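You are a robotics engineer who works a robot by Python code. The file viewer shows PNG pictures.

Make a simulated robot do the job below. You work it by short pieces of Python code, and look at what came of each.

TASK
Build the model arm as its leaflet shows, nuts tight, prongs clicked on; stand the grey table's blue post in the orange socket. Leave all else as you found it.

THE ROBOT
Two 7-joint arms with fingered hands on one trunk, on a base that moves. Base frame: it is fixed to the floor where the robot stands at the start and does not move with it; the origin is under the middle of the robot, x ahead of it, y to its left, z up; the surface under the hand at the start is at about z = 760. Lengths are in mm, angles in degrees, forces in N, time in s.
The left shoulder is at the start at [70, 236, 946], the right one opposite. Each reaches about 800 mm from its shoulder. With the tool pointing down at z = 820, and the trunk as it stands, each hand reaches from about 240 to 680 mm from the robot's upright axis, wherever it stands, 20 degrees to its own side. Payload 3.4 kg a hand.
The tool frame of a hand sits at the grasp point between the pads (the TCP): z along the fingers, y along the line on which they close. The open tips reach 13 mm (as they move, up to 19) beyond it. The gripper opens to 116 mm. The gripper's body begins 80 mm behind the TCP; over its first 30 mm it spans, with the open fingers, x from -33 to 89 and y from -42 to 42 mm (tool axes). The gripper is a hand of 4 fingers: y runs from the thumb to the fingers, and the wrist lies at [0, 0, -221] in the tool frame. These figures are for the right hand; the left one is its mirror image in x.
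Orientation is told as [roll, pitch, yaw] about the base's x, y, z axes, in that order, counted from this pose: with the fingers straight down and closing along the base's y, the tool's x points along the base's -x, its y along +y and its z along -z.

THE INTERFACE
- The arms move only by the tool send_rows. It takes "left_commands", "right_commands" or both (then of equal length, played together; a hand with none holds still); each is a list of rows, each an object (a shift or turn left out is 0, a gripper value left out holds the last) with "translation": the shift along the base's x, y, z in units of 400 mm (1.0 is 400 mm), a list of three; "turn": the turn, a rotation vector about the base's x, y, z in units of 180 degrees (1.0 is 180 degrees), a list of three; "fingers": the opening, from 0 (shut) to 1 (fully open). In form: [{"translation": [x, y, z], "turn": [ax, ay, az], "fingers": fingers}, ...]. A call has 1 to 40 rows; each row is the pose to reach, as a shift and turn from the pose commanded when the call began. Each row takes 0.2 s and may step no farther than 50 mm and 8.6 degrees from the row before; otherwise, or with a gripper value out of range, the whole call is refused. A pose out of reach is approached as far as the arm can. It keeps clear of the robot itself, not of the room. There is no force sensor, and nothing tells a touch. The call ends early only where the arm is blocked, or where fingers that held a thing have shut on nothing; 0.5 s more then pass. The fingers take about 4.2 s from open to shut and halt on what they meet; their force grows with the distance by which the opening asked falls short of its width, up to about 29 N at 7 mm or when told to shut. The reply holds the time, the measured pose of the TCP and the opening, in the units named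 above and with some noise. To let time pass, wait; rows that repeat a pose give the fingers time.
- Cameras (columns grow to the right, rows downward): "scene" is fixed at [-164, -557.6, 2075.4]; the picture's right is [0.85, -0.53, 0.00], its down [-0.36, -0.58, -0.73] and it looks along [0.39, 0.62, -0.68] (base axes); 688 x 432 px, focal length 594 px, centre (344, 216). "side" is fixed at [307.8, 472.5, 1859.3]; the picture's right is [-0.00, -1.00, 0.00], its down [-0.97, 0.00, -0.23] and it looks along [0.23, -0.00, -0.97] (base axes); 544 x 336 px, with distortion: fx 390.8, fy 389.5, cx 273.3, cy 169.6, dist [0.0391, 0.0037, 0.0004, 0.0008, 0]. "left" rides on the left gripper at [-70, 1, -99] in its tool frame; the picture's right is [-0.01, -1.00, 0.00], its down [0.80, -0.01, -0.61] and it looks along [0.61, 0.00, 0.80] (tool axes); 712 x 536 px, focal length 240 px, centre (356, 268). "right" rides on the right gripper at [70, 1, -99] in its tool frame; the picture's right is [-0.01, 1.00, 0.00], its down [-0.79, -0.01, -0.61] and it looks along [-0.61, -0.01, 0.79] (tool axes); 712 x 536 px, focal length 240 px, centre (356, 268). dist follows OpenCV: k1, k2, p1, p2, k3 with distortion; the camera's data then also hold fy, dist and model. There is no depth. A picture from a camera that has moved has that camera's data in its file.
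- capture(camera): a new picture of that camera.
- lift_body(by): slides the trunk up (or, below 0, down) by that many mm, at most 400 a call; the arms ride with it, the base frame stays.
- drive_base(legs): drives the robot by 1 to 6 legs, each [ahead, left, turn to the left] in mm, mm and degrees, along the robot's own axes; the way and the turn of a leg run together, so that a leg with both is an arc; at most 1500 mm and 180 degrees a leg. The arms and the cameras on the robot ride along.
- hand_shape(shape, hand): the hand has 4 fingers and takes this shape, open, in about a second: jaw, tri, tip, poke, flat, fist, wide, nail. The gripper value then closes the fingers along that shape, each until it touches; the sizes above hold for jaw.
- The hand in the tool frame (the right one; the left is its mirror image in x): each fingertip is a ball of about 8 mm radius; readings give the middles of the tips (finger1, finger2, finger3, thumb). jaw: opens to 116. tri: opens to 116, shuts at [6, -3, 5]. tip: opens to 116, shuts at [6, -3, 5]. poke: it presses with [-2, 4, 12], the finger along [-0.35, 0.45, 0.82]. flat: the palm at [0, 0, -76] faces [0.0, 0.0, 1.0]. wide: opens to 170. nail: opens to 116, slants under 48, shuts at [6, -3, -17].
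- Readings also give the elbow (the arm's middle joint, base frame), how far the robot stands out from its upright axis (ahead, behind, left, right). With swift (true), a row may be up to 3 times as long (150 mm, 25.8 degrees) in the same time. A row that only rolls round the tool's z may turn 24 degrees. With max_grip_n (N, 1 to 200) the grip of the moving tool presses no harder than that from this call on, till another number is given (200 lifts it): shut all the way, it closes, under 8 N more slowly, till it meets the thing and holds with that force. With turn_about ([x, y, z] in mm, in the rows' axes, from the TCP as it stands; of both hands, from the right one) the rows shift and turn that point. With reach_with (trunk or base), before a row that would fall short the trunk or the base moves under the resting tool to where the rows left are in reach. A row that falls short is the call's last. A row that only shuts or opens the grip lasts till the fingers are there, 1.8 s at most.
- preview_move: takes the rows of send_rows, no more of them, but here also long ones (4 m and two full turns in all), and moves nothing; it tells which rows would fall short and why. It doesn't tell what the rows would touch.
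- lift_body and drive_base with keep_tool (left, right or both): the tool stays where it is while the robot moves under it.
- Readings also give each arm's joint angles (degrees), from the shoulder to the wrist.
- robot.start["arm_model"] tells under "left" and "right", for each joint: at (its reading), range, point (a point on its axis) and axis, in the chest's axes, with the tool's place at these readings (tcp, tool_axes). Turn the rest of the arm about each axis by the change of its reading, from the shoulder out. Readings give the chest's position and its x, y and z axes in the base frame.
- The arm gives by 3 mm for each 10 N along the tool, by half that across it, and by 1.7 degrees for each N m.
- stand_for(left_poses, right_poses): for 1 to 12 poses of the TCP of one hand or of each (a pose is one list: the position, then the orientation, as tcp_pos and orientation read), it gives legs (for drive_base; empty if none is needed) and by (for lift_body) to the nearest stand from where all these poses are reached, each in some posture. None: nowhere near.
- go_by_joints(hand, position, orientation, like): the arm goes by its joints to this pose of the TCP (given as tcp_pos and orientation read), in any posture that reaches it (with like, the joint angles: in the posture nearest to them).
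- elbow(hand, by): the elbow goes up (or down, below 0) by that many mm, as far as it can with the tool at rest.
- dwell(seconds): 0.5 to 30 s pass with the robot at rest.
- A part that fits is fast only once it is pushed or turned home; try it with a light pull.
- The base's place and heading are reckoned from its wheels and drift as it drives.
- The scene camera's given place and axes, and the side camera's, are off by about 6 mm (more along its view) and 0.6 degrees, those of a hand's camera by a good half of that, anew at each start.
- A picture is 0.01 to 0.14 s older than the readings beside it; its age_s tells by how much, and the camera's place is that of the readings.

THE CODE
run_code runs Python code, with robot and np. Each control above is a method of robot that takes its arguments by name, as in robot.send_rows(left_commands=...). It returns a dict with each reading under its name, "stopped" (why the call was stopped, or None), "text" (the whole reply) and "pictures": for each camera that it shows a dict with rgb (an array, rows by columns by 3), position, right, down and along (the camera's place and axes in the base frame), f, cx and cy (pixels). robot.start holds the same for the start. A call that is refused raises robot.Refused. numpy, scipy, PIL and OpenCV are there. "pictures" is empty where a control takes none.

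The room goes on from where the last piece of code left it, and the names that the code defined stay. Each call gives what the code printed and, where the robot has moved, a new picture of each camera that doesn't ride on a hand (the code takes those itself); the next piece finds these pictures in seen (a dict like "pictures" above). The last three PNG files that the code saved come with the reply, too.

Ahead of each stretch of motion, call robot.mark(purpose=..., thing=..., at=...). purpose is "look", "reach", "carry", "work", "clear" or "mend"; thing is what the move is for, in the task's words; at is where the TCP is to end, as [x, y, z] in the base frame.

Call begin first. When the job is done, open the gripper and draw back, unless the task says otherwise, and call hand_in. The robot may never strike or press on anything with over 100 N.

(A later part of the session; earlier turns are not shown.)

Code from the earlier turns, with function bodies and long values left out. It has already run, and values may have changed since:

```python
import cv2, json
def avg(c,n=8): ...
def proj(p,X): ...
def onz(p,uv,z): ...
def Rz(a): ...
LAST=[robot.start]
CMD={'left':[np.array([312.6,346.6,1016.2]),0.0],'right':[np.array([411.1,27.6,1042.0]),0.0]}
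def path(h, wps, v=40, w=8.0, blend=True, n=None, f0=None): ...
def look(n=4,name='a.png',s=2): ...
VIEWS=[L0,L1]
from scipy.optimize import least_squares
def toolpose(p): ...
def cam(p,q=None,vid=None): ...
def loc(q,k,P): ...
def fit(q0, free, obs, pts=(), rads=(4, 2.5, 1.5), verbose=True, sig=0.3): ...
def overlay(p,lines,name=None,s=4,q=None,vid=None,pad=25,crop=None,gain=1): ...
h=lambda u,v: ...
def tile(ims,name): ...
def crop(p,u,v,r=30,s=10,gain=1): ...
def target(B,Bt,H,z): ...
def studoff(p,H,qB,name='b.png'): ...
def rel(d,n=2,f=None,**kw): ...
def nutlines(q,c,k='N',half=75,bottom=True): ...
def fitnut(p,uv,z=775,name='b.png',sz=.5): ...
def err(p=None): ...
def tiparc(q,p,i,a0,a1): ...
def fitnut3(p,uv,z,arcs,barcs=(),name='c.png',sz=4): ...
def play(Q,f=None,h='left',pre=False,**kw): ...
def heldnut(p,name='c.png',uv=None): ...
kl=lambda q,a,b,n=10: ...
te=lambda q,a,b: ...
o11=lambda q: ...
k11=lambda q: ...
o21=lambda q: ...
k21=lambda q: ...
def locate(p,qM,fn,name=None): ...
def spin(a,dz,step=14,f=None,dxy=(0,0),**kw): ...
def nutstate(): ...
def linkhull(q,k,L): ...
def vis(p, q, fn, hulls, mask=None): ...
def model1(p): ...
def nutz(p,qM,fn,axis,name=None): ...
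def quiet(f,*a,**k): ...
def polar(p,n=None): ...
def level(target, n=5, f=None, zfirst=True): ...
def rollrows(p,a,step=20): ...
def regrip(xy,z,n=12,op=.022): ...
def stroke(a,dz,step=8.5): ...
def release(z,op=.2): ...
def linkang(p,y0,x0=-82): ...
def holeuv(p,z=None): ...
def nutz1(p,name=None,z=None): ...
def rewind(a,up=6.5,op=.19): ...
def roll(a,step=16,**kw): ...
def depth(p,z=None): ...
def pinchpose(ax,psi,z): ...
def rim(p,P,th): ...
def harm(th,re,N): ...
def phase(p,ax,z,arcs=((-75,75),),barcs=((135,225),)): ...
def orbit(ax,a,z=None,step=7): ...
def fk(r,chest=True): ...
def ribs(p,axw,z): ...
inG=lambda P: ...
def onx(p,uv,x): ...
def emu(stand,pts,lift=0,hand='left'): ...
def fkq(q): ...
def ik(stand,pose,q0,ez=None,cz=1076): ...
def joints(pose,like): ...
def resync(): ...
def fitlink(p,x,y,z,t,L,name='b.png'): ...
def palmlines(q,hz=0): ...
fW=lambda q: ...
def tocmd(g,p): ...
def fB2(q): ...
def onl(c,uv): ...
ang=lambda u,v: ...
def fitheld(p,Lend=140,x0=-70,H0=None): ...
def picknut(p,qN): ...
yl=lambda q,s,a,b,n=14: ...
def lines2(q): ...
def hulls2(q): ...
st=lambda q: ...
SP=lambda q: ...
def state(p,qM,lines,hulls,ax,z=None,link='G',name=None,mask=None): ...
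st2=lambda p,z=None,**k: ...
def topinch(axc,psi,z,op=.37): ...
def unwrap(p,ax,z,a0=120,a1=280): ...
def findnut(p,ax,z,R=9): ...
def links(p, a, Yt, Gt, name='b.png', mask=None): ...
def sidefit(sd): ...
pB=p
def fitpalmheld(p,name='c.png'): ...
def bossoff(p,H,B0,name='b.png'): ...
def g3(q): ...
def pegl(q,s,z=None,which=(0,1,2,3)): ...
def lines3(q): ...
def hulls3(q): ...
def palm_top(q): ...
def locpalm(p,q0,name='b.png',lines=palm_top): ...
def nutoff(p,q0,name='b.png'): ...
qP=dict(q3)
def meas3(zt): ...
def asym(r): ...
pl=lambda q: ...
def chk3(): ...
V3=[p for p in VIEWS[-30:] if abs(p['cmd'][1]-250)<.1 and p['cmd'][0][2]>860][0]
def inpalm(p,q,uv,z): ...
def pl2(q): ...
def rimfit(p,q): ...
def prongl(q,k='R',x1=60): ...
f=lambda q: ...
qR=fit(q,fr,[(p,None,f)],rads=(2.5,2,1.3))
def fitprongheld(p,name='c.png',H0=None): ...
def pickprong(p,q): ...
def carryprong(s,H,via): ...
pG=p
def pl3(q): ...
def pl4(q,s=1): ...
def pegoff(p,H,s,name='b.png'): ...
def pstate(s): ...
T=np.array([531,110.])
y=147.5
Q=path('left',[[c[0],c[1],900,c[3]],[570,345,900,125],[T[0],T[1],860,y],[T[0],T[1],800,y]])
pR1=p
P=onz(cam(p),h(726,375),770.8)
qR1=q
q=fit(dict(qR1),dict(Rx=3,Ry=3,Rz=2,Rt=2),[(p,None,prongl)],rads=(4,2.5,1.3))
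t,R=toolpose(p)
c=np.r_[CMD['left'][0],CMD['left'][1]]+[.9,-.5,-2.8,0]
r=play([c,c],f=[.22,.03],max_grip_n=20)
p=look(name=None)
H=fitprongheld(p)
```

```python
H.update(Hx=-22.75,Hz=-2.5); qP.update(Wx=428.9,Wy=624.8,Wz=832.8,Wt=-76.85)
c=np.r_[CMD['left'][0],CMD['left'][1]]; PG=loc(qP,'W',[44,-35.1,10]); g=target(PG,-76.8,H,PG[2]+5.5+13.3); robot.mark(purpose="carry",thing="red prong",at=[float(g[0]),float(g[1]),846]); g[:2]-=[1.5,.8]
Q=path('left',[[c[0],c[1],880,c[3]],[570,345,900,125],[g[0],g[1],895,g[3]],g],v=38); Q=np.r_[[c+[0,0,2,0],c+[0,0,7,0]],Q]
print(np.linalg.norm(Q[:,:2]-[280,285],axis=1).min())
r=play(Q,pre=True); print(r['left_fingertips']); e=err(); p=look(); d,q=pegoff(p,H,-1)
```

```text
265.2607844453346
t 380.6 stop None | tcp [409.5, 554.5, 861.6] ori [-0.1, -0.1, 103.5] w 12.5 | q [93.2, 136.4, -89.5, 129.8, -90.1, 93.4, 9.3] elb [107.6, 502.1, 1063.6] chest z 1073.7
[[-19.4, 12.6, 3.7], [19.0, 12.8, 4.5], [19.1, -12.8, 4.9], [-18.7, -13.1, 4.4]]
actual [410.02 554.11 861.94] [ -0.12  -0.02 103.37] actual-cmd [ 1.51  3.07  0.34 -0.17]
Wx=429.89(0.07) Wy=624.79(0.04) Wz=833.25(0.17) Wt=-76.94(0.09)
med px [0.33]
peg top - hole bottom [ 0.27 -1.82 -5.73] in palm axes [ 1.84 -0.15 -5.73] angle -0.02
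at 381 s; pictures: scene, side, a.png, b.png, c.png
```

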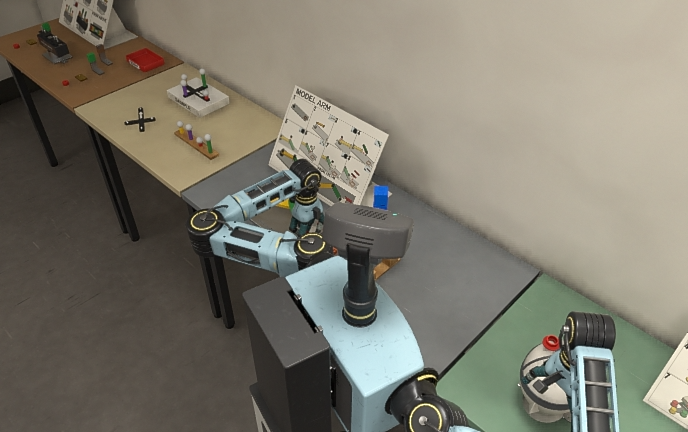

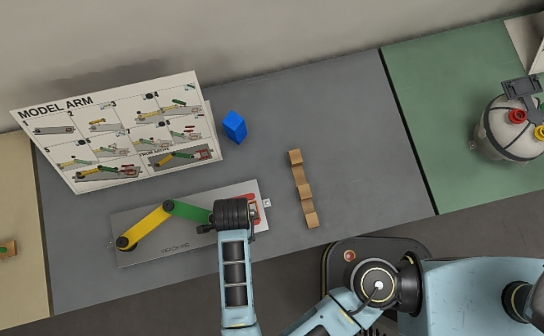

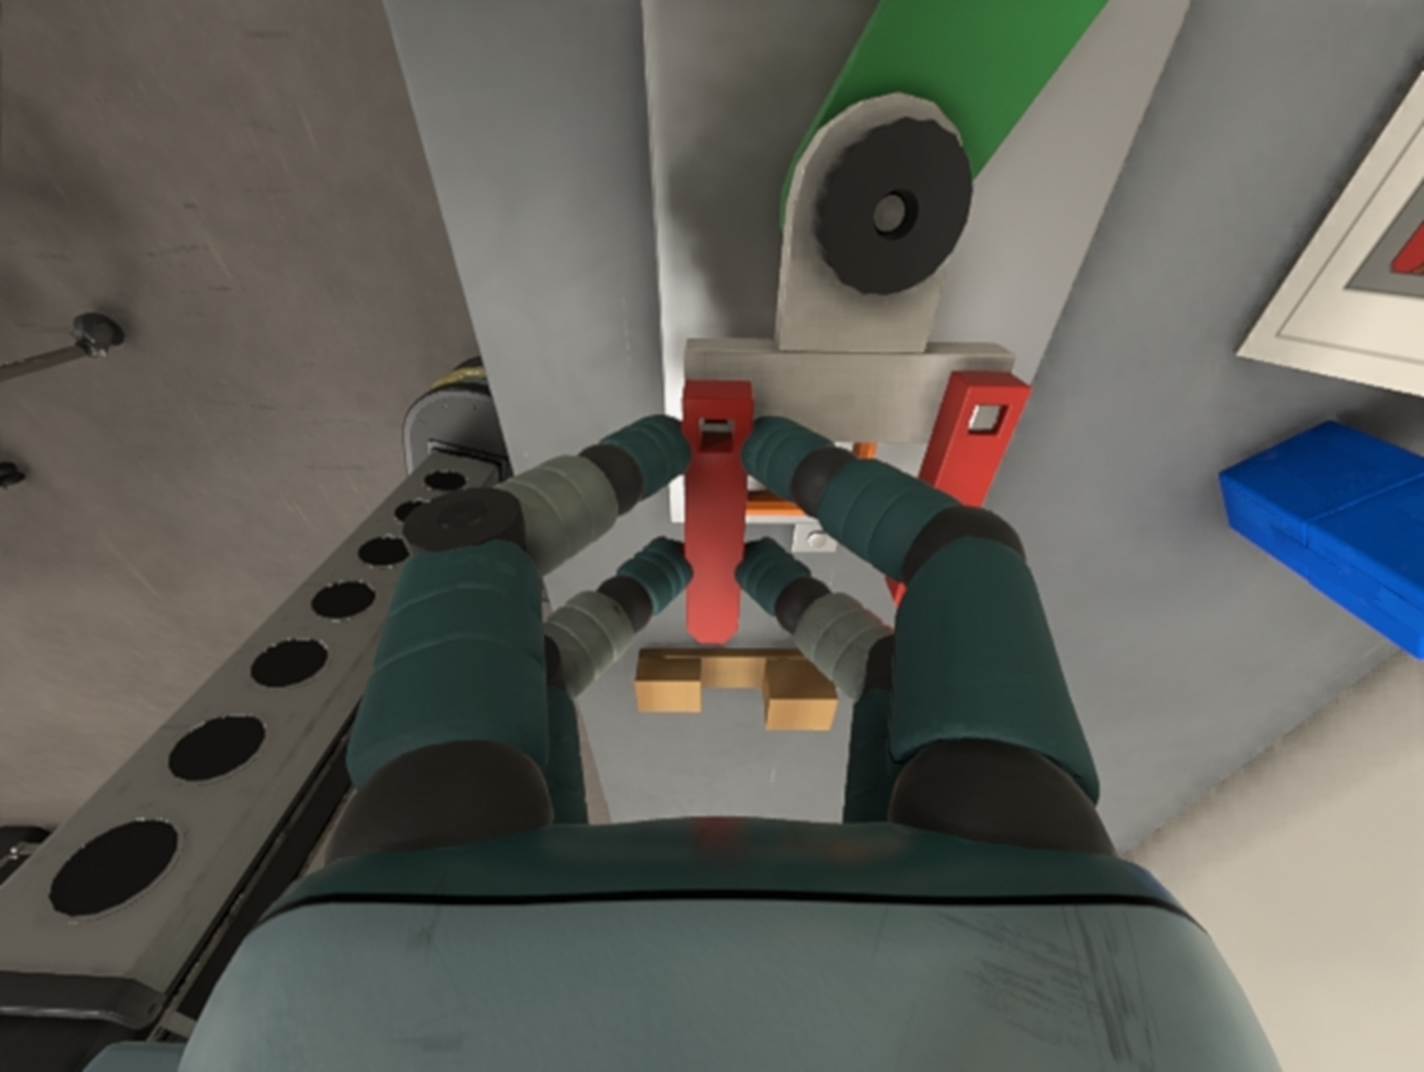

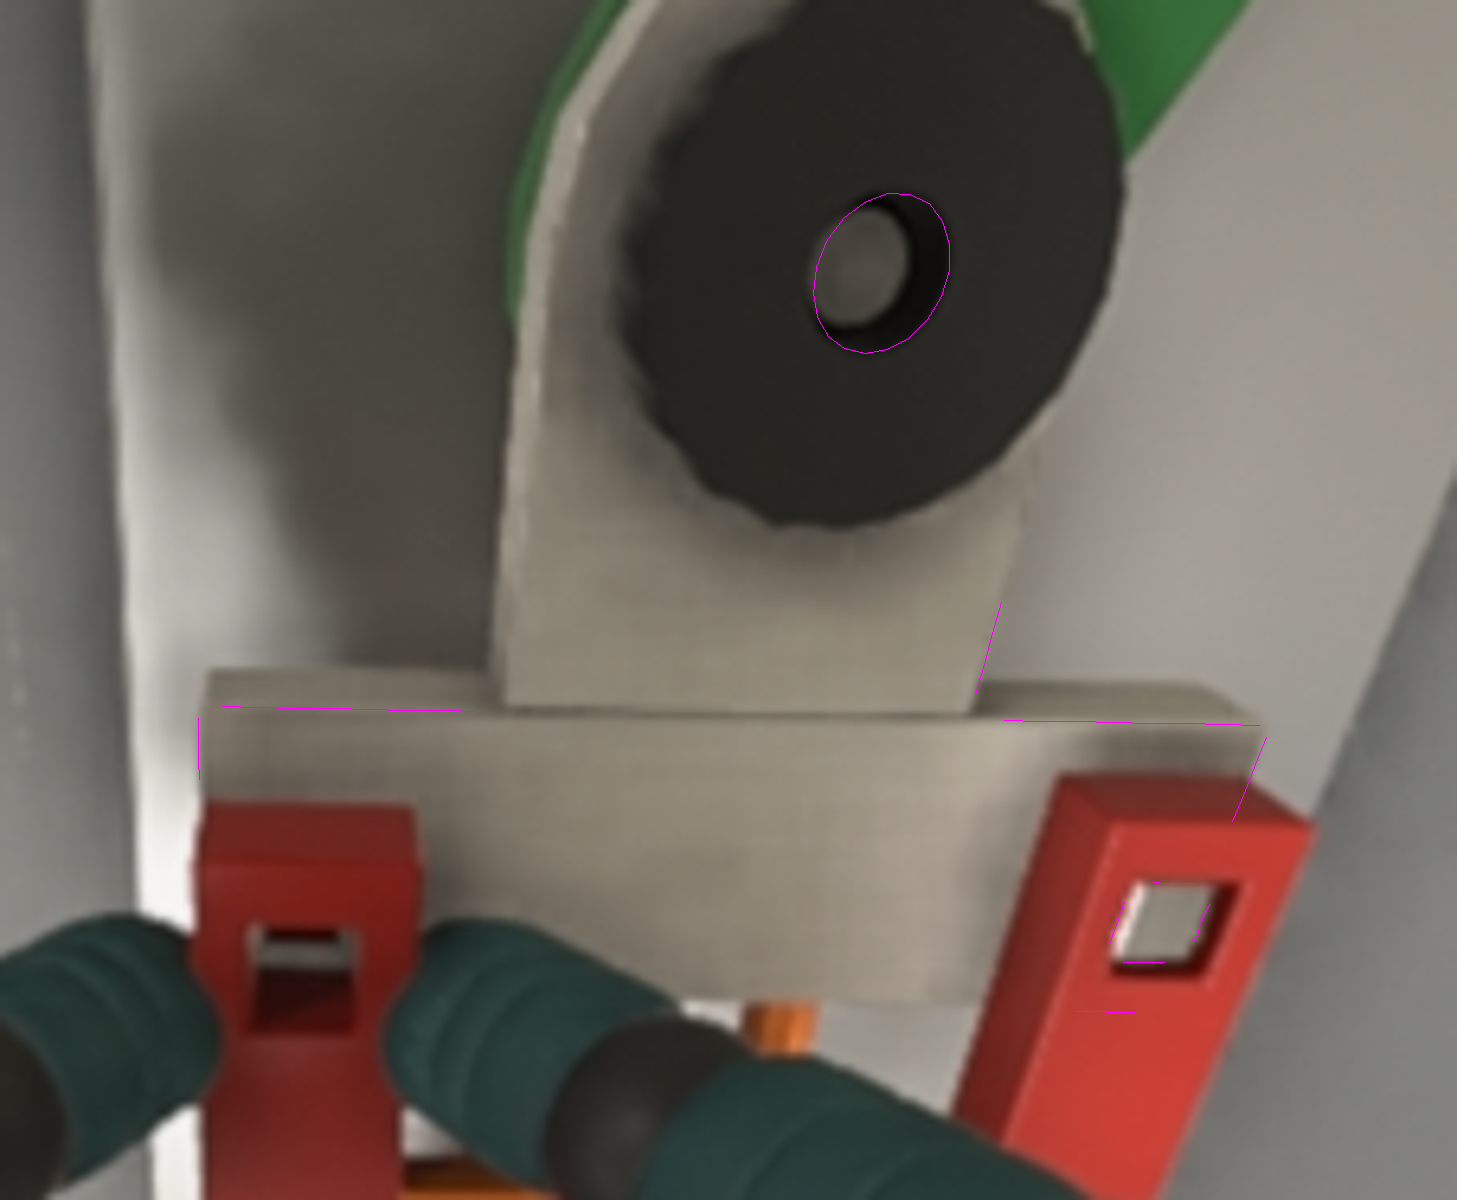

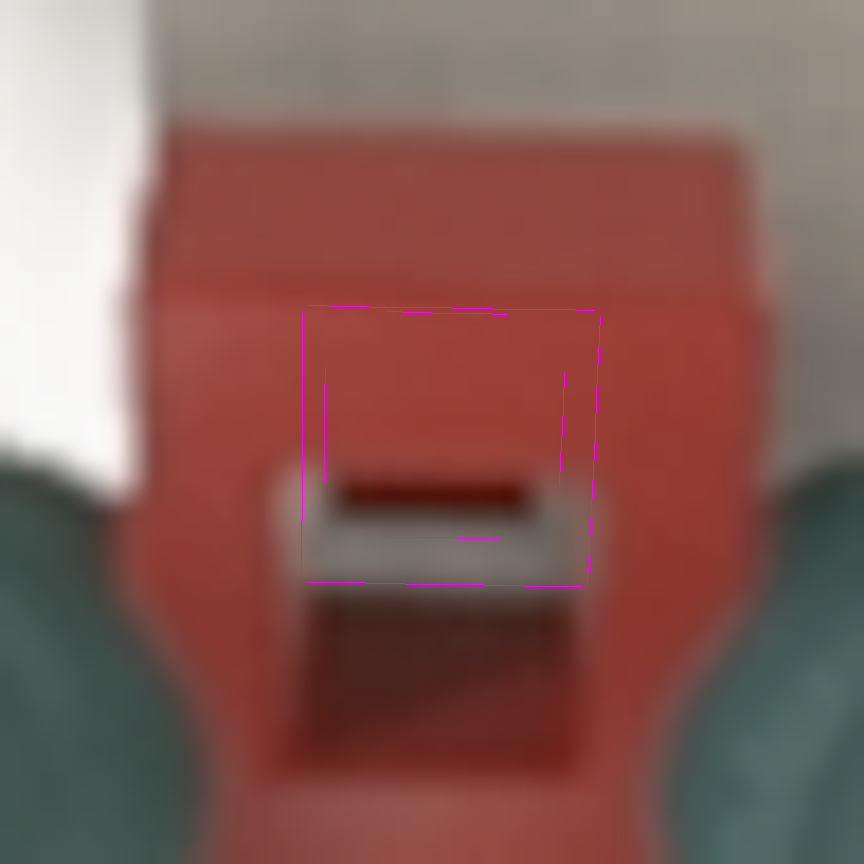

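```python
rel([.15,-1.6,-4.3],2); e=err(); p=look(name=None); d,q=pegoff(p,H,-1)
if np.hypot(*d[:2])<1.6:
    c=np.r_[CMD['left'][0],CMD['left'][1]]; k=.7
    play([c+[d[0]*k,d[1]*k,z,0] for z in(-.5,-2.4,-4.6)]); e=err(); p=look(name=None); d,q=pegoff(p,H,-1); print(LAST[-1]['left_fingertips'])
```

```text
t 381.4 stop None | tcp [410.5, 551.0, 855.6] ori [-0.1, -0.1, 103.5] w 12.6 | q [93.0, 136.4, -90.3, 130.3, -90.6, 92.6, 9.8] elb [107.6, 502.1, 1063.6] chest z 1073.7
actual [410.77 551.73 856.91] [ -0.14  -0.14 103.47] actual-cmd [ 2.11  2.29 -0.39 -0.06]
Wx=429.86(0.07) Wy=626.46(0.03) Wz=832.93(0.14) Wt=-76.97(0.07)
med px [0.2]
peg top - hole bottom [-0.23  1.09 -2.05] in palm axes [-1.11  0.02 -2.05] angle 0.1
t 382.5 stop None | tcp [408.6, 552.3, 855.1] ori [-0.2, -0.2, 103.4] w 12.8 | q [92.8, 136.6, -90.9, 130.5, -91.1, 91.9, 9.7] elb [106.6, 500.2, 1063.2] chest z 1073.8
actual [408.46 551.6  855.15] [ -0.19  -0.33 103.45] actual-cmd [-0.03  1.4   2.45 -0.09]
Wx=427.89(0.06) Wy=625.08(0.03) Wz=832.94(0.14) Wt=-77.02(0.08)
med px [0.27]
peg top - hole bottom [0.46 1.26 0.92] in palm axes [-1.12  0.73  0.92] angle 0.13
[[-19.4, 12.6, 3.7], [19.0, 12.8, 4.5], [19.1, -12.8, 4.9], [-18.7, -13.1, 4.4]]
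at 382 s; pictures: scene, side, b.png, c.png
```

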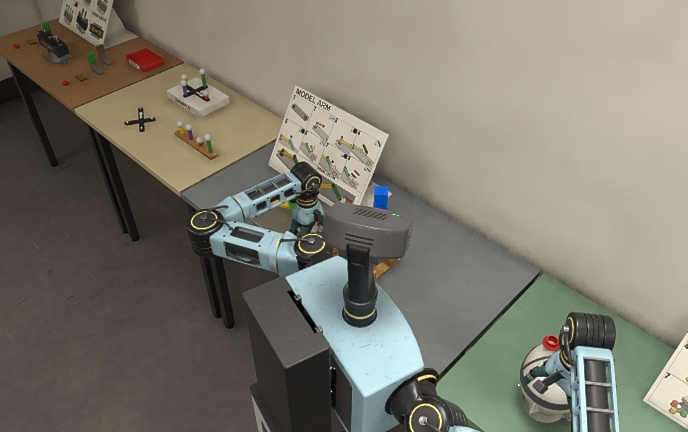

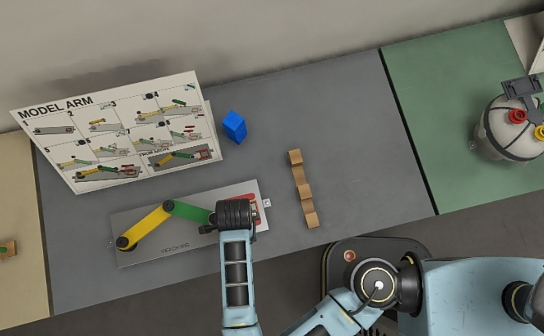

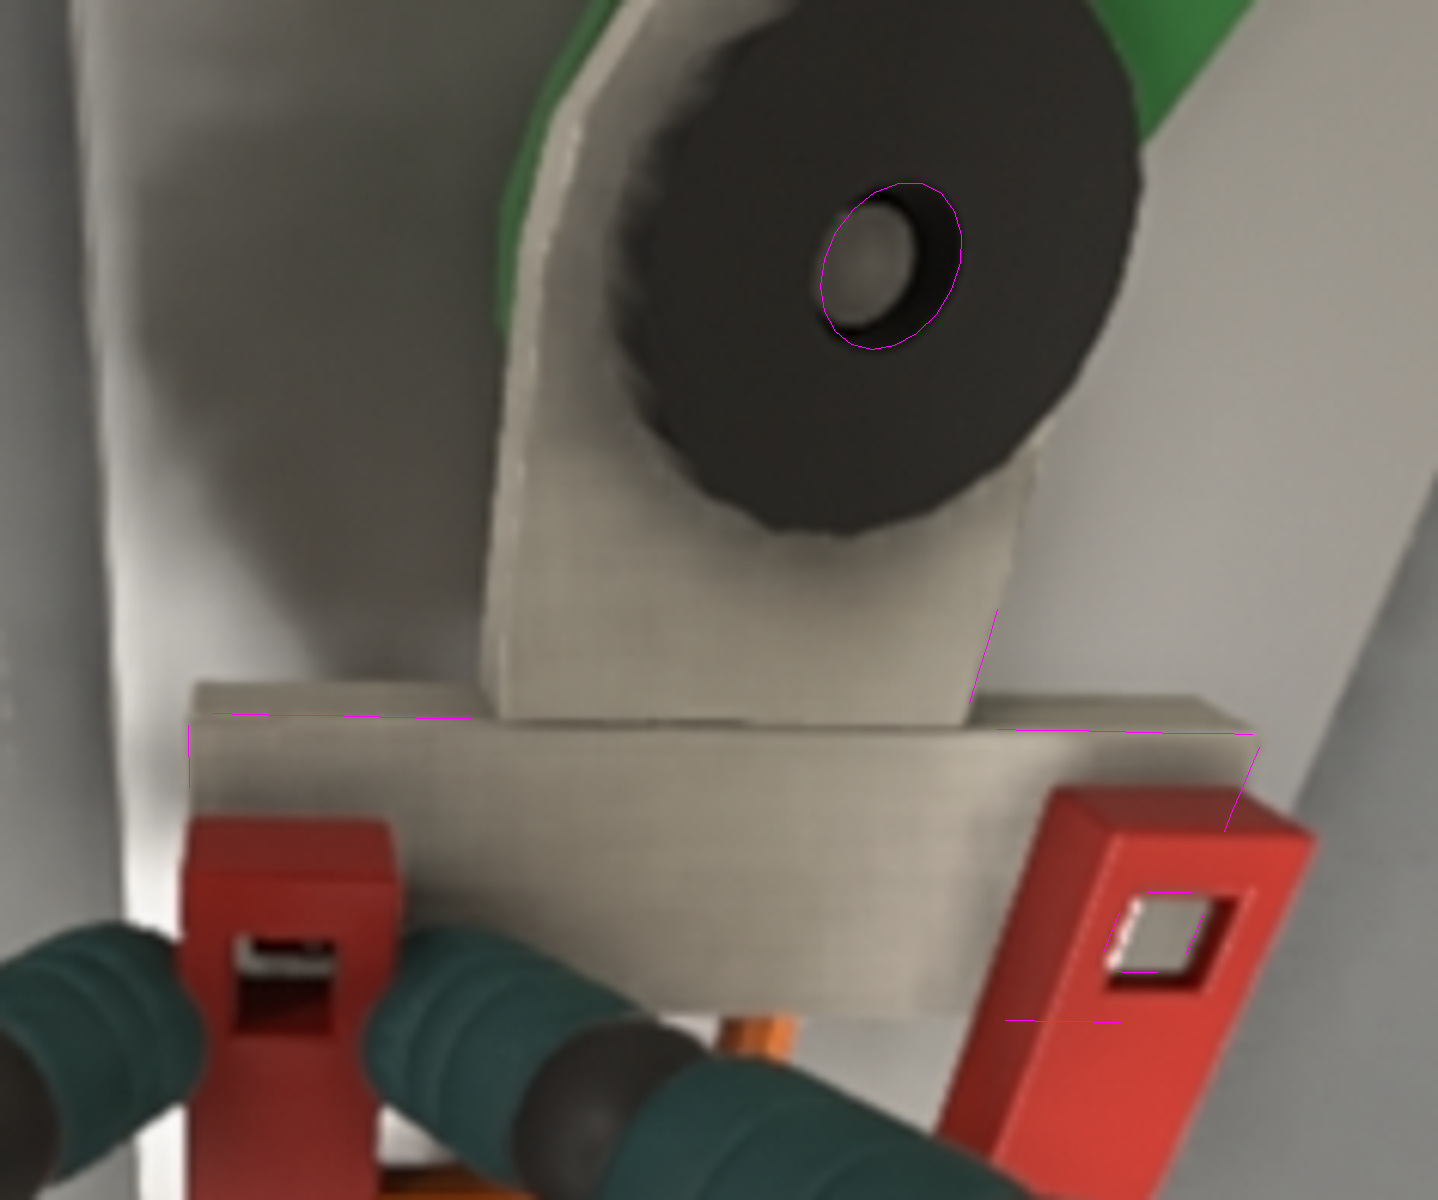

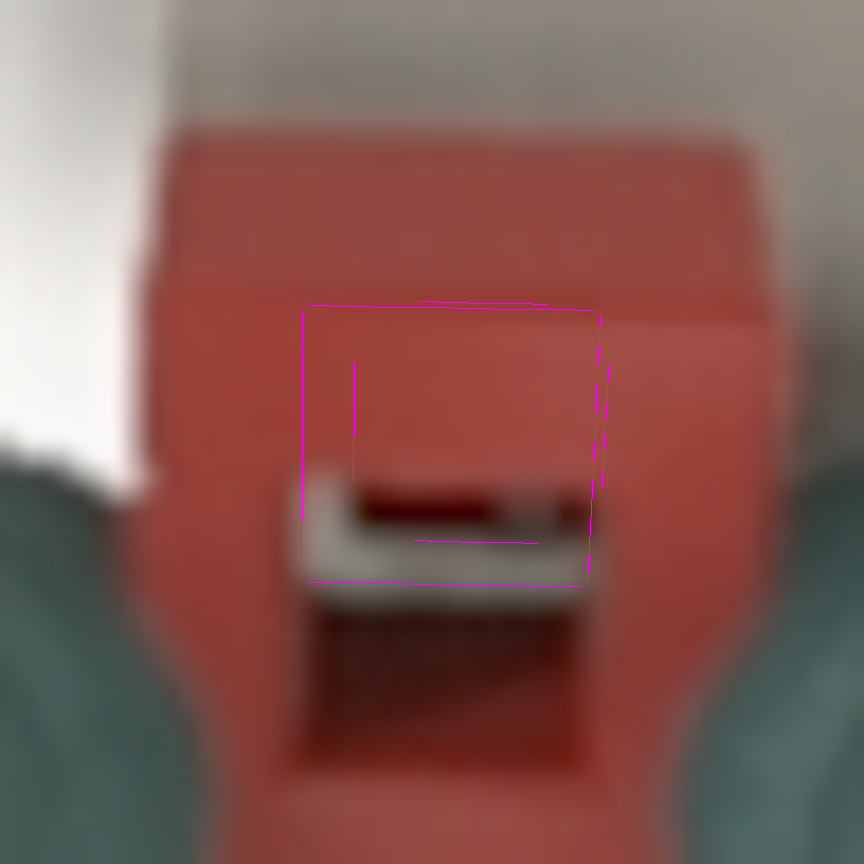

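```python
c=np.r_[CMD['left'][0],CMD['left'][1]]
play([c+[.1,.9,1.6,0],c+[.2,1.8,1.4,0],c+[.2,1.8,0,0]]); e=err(); p=look(name=None); d,q=pegoff(p,H,-1); print(LAST[-1]['left_fingertips'])
```

```text
t 383.3 stop None | tcp [409.0, 554.4, 854.0] ori [-0.1, 0.0, 103.4] w 12.8 | q [92.7, 136.6, -91.0, 130.1, -91.0, 91.8, 9.4] elb [106.6, 500.2, 1063.2] chest z 1073.7
actual [409.89 553.65 853.73] [ -0.14  -0.11 103.42] actual-cmd [ 1.19  1.65  1.03 -0.12]
Wx=430.44(0.07) Wy=625.77(0.03) Wz=832.33(0.15) Wt=-77.50(0.08)
med px [0.31]
peg top - hole bottom [0.11 0.2  2.13] in palm axes [-0.17  0.15  2.13] angle 0.58
[[-19.4, 12.6, 3.7], [19.0, 12.8, 4.5], [19.1, -12.8, 4.9], [-18.7, -13.1, 4.4]]
at 383 s; pictures: scene, side, b.png, c.png
```

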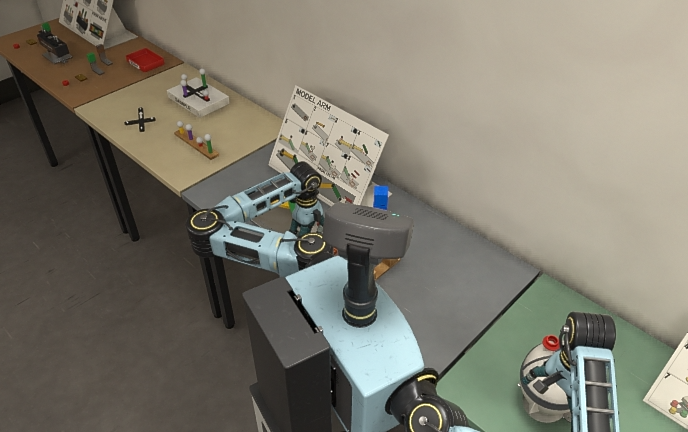

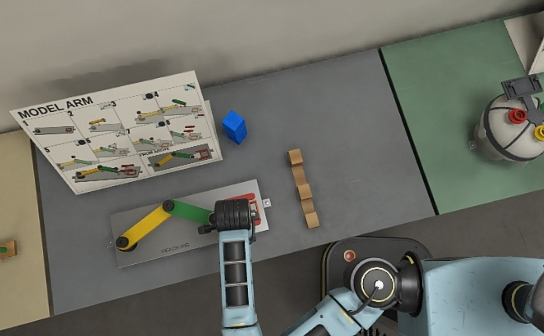

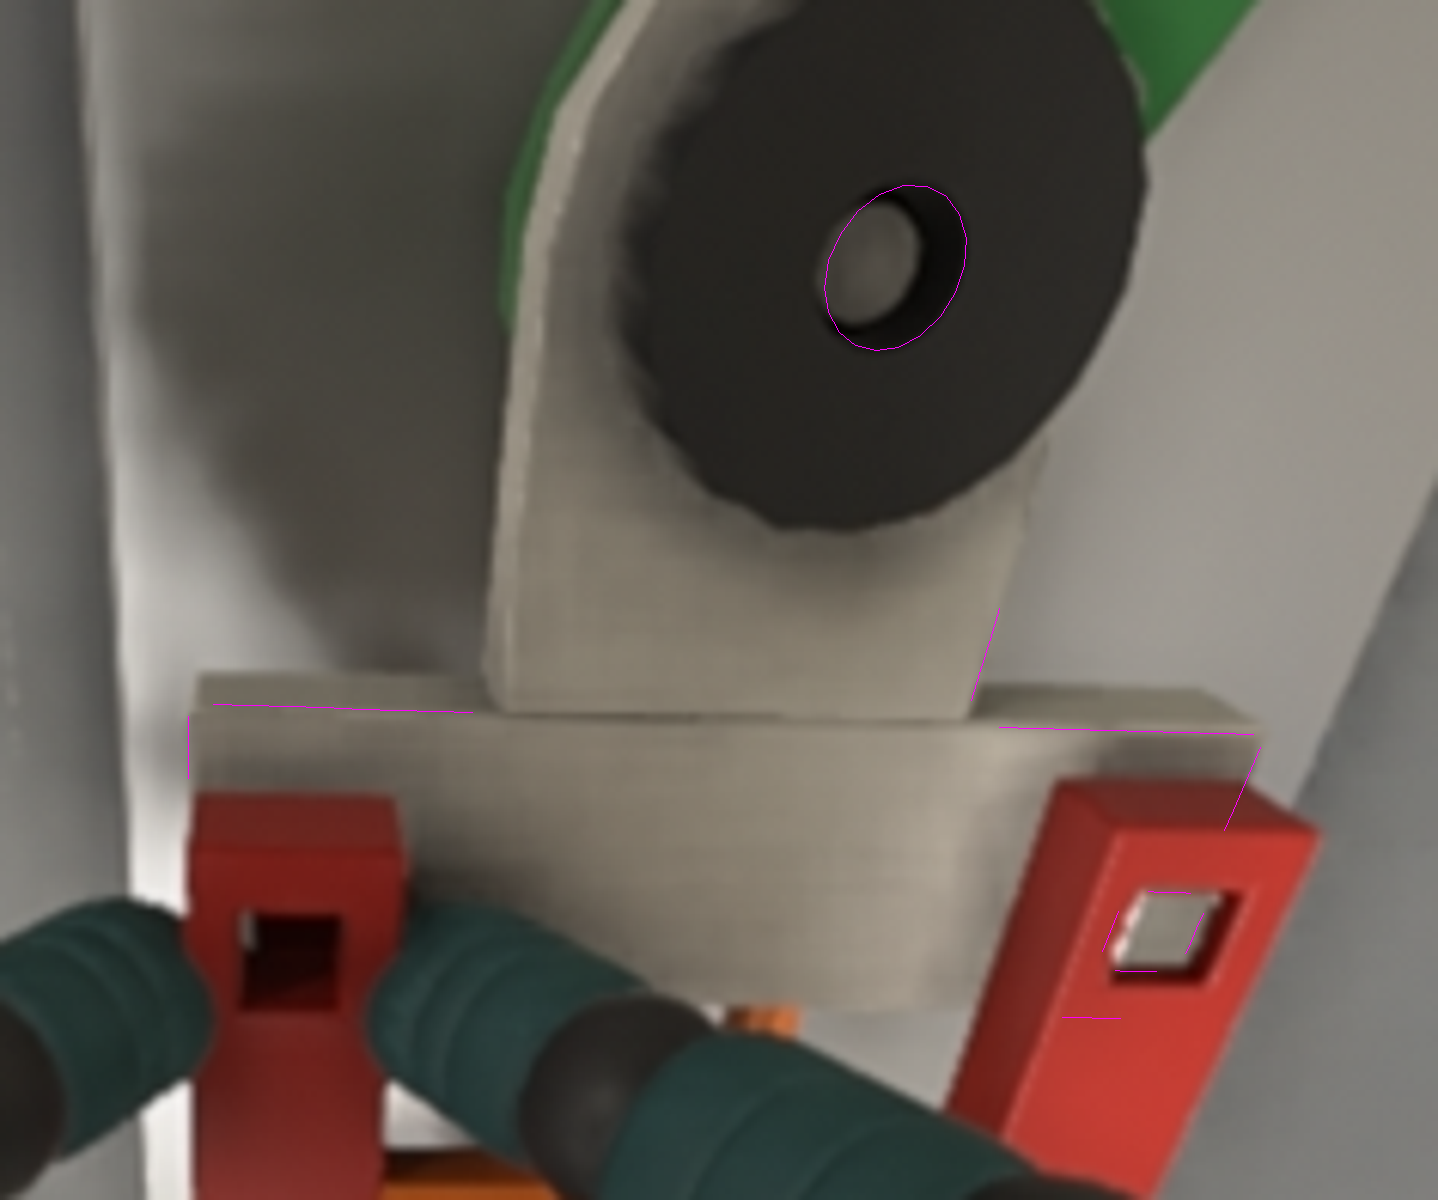

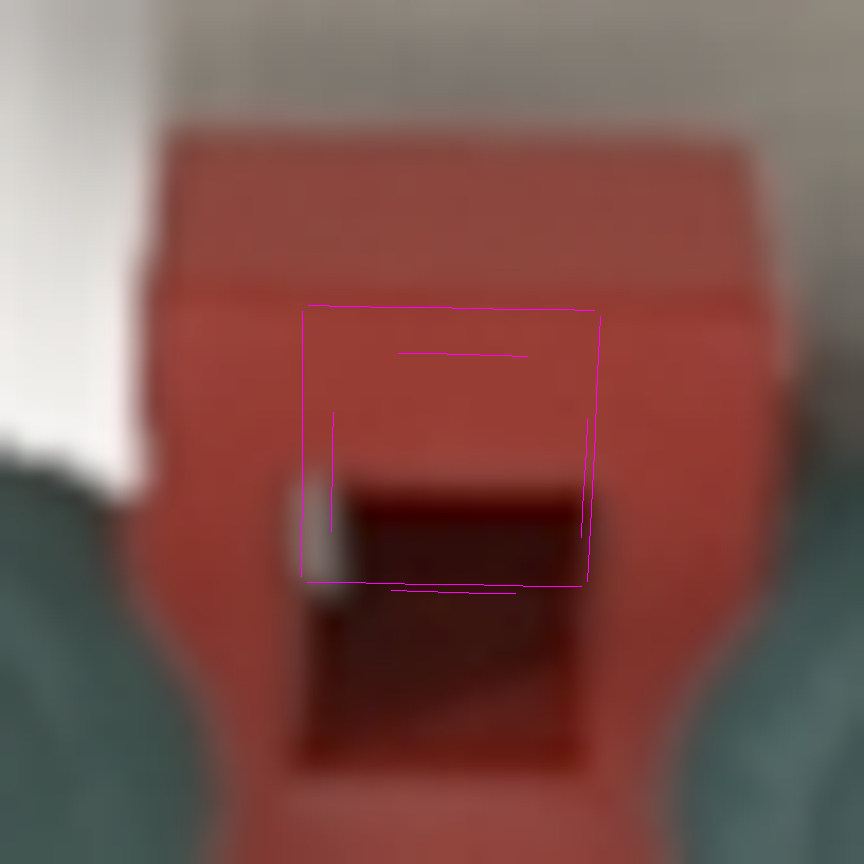

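```python
robot.mark(purpose="work",thing="red prong (press it home)",at=[410,553,845])
rel([.4,0,-5],3); PS=[pstate(-1)]
if LAST[-1]['left_tcp_pos'][2]-CMD['left'][0][2]<2.3:
    c=np.r_[CMD['left'][0],CMD['left'][1]]; rel([0,0,838.2-c[2]],4); PS.append(pstate(-1))
    robot.mark(purpose="work",thing="red prong (light pull to check the click)",at=[410,553,846])
    c=np.r_[CMD['left'][0],CMD['left'][1]]; rel([0,0,848.4-c[2]],4); PS.append(pstate(-1))
tile([crop(p,356,205,36,6,1.5) for p in PS],'a.png')
```

```text
t 384.2 stop None | tcp [409.7, 553.2, 848.0] ori [-0.1, -0.1, 103.4] w 12.8 | q [92.5, 136.4, -92.0, 129.8, -91.6, 90.8, 9.3] elb [111.2, 499.7, 1066.1] chest z 1073.6
actual [410.97 553.46 848.92] [ -0.22  -0.06 103.34] actual-cmd [ 1.88  1.46  1.22 -0.2 ]
tcp over palm 19.62 peg-hole [ 1.86 -0.63  3.66] in hand [np.float64(-21.78), np.float64(-0.08), np.float64(-3.9), np.float64(-0.31), np.float64(-0.75)] [[-19.4, 12.6, 3.7], [19.0, 12.8, 4.5], [19.1, -12.8, 4.9], [-18.7, -13.1, 4.4]]
t 385.2 stop None | tcp [409.4, 552.2, 843.6] ori [-0.5, -0.5, 103.5] w 13.6 | q [92.1, 136.6, -92.8, 130.2, -92.4, 89.6, 9.5] elb [108.0, 501.1, 1065.1] chest z 1074.2
actual [409.7  551.8  844.71] [ -0.65  -0.41 103.39] actual-cmd [ 0.6  -0.2   6.51 -0.14]
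tcp over palm 13.09 peg-hole [ 0.25  0.67 10.06] in hand [np.float64(-21.91), np.float64(0.25), np.float64(-3.63), np.float64(-0.49), np.float64(-1.07)] [[-19.4, 12.6, 3.7], [19.0, 12.8, 4.5], [19.1, -12.8, 4.9], [-18.7, -13.1, 4.4]]
t 386.3 stop None | tcp [409.4, 551.9, 845.1] ori [-0.1, 0.0, 103.4] w 13.9 | q [91.9, 136.6, -92.1, 130.2, -91.6, 90.2, 9.4] elb [108.8, 502.6, 1065.1] chest z 1075.1
actual [409.91 551.87 845.23] [ -0.05  -0.04 103.38] actual-cmd [ 0.81 -0.13 -3.17 -0.16]
tcp over palm 13.89 peg-hole [0.38 0.77 9.4 ] in hand [np.float64(-21.79), np.float64(0.23), np.float64(-3.97), np.float64(-0.47), np.float64(-0.75)] [[-19.4, 12.6, 3.7], [19.0, 12.8, 4.5], [19.1, -12.8, 4.9], [-18.7, -13.1, 4.4]]
at 386 s; pictures: scene, side, b.png, c.png, a.png
```

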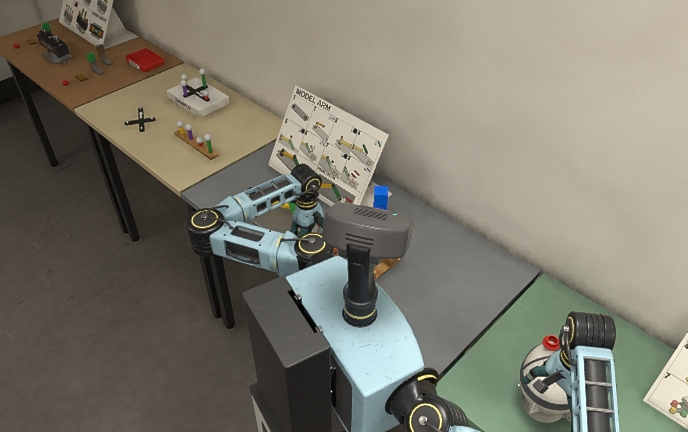

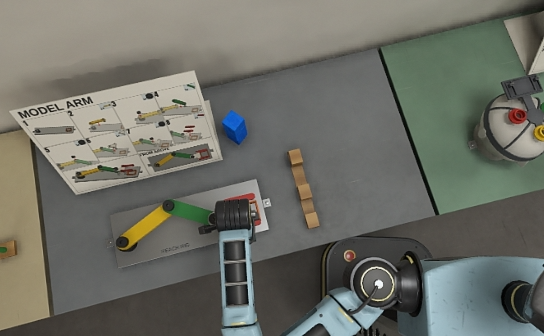

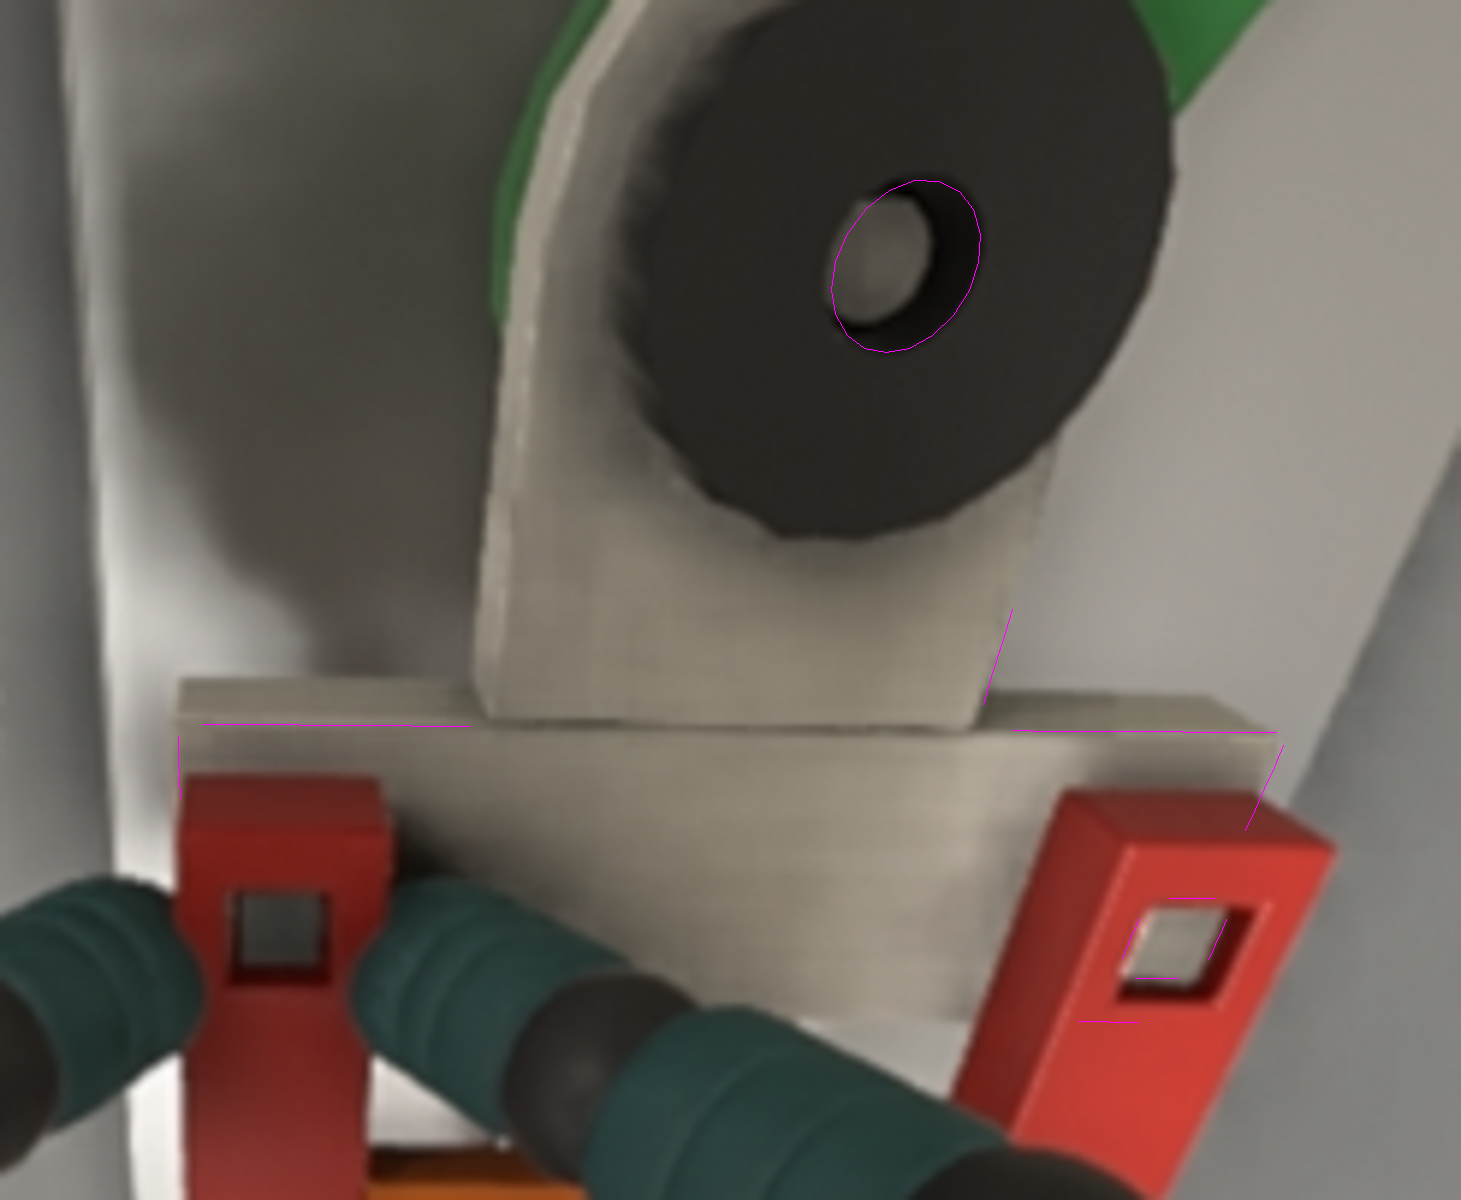

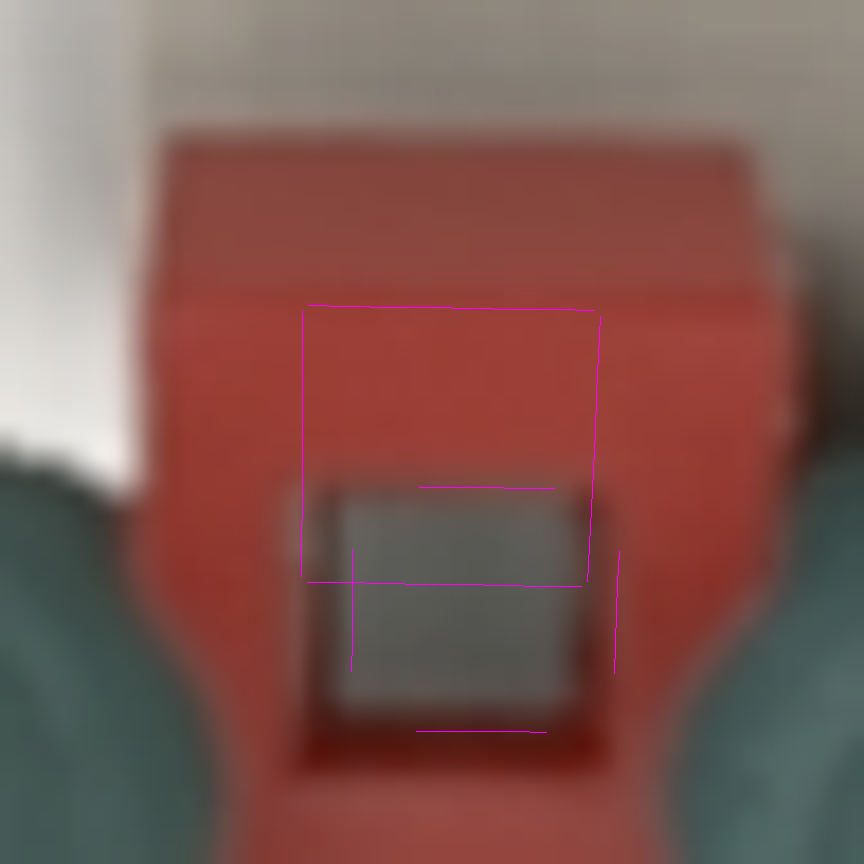

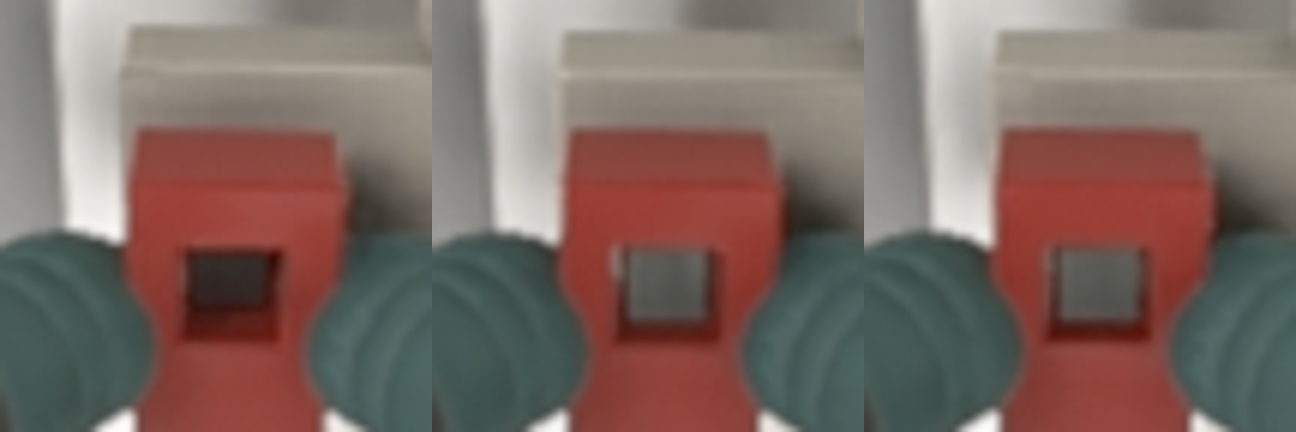

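```python
def blue(p):
    a=p['rgb'].astype(float); return (a[...,2]>a[...,0]*1.8+15)&(a[...,2]>a[...,1]*1.35)
PV=[]
for i,p in enumerate(VIEWS):
    if i<55: continue
    m=blue(p)
    if m.sum()>3000: PV.append(p); print(i,m.sum(),toolpose(p)[0].round(),round(p['cmd'][1]))
def box(q): return loc(q,'P',[[x*q['w1'],y*q['w2'],z] for x in(-1,1) for y in(-1,1) for z in(0,q['Ph'])])
def contour(p):
    m=blue(p).astype(np.uint8); cs,_=cv2.findContours(m,cv2.RETR_EXTERNAL,cv2.CHAIN_APPROX_NONE); c=max(cs,key=len)[:,0].astype(float)+.5
    return c[(c[:,0]>3)&(c[:,0]<m.shape[1]-3)&(c[:,1]>3)][::4]
def sd(poly,pts):
    hull=poly[cv2.convexHull(poly.astype(np.float32),returnPoints=False)[:,0]]; e=np.roll(hull,-1,0)-hull; n=np.stack([e[:,1],-e[:,0]],1); n/=np.linalg.norm(n,axis=1)[:,None]
    if ((hull.mean(0)-hull)*n).sum()>0: n=-n
    return ((pts[:,None]-hull[None])*n[None]).sum(2).max(1)
use=PV[::3]+[pB,pG,V3]; C=[contour(p) for p in use]; names=['Px','Py','Pt','w1','w2','Ph']
def res(x):
    q=dict(zip(names,x),Pz=760); return np.concatenate([sd(proj(cam(p),box(q)),c)+.5 for p,c in zip(use,C)]+[[(x[5]-128)*.3]])
s=least_squares(res,[683,574,54,20.5,20.5,128],loss='soft_l1'); qPo=dict(zip(names,s.x),Pz=760); print(s.x.round(1),np.median(np.abs(res(s.x))))
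def edges(q):
    B=box(q); return [B[[i,j]] for i in range(8) for j in range(i) if bin(i^j).count('1')==1]
overlay(pG,edges(qPo),'a.png',s=4,crop=(520,160,712,380)); overlay(V3,edges(qPo),'b.png',s=4,crop=(0,180,160,360))
s_=avg('side',10); tile([crop(s_,235,127,25,14,1.5)],'c.png')
```

```text
55 7434 [506. 685. 865.] 88
56 4256 [449. 683. 834.] 73
57 3589 [449. 682. 825.] 73
58 3128 [449. 683. 819.] 73
59 7042 [449. 684. 870.] 73
60 22366 [761. 500. 917.] 185
61 43226 [758. 502. 798.] 186
62 41731 [758. 505. 776.] 186
63 39757 [760. 504. 773.] 186
67 3620 [469. 750. 838.] 224
87 12720 [442. 569. 876.] 103
88 12648 [436. 600. 848.] 103
89 12168 [436. 601. 841.] 103
90 11780 [434. 600. 838.] 103
91 11530 [435. 602. 831.] 103
92 11494 [437. 601. 829.] 103
96 9666 [431. 625. 863.] 250
97 3420 [428. 624. 856.] 265
100 3261 [430. 624. 855.] 265
102 3055 [429. 626. 856.] 265
104 3324 [430. 627. 857.] 265
106 3127 [429. 626. 855.] 265
110 6656 [435. 641. 848.] 250
111 6760 [437. 641. 849.] 250
112 6774 [438. 642. 849.] 251
116 16187 [486. 549. 867.] 102
117 16279 [480. 567. 859.] 102
118 16308 [479. 570. 859.] 102
119 15937 [479. 568. 856.] 102
120 15777 [479. 568. 850.] 102
121 15384 [479. 567. 845.] 102
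122 15366 [480. 568. 845.] 102
123 15455 [480. 568. 845.] 102
124 15574 [481. 569. 847.] 102
128 7571 [411. 554. 862.] 104
129 7054 [411. 552. 858.] 104
130 6760 [408. 551. 855.] 104
131 6756 [411. 553. 853.] 104
132 6417 [412. 554. 850.] 104
133 6197 [410. 551. 846.] 104
134 6037 [410. 552. 845.] 104
[688.4 574.2  49.4  21.2  20.6 130.5] 1.7555995854960624
at 386 s; pictures: a.png, b.png, c.png
```

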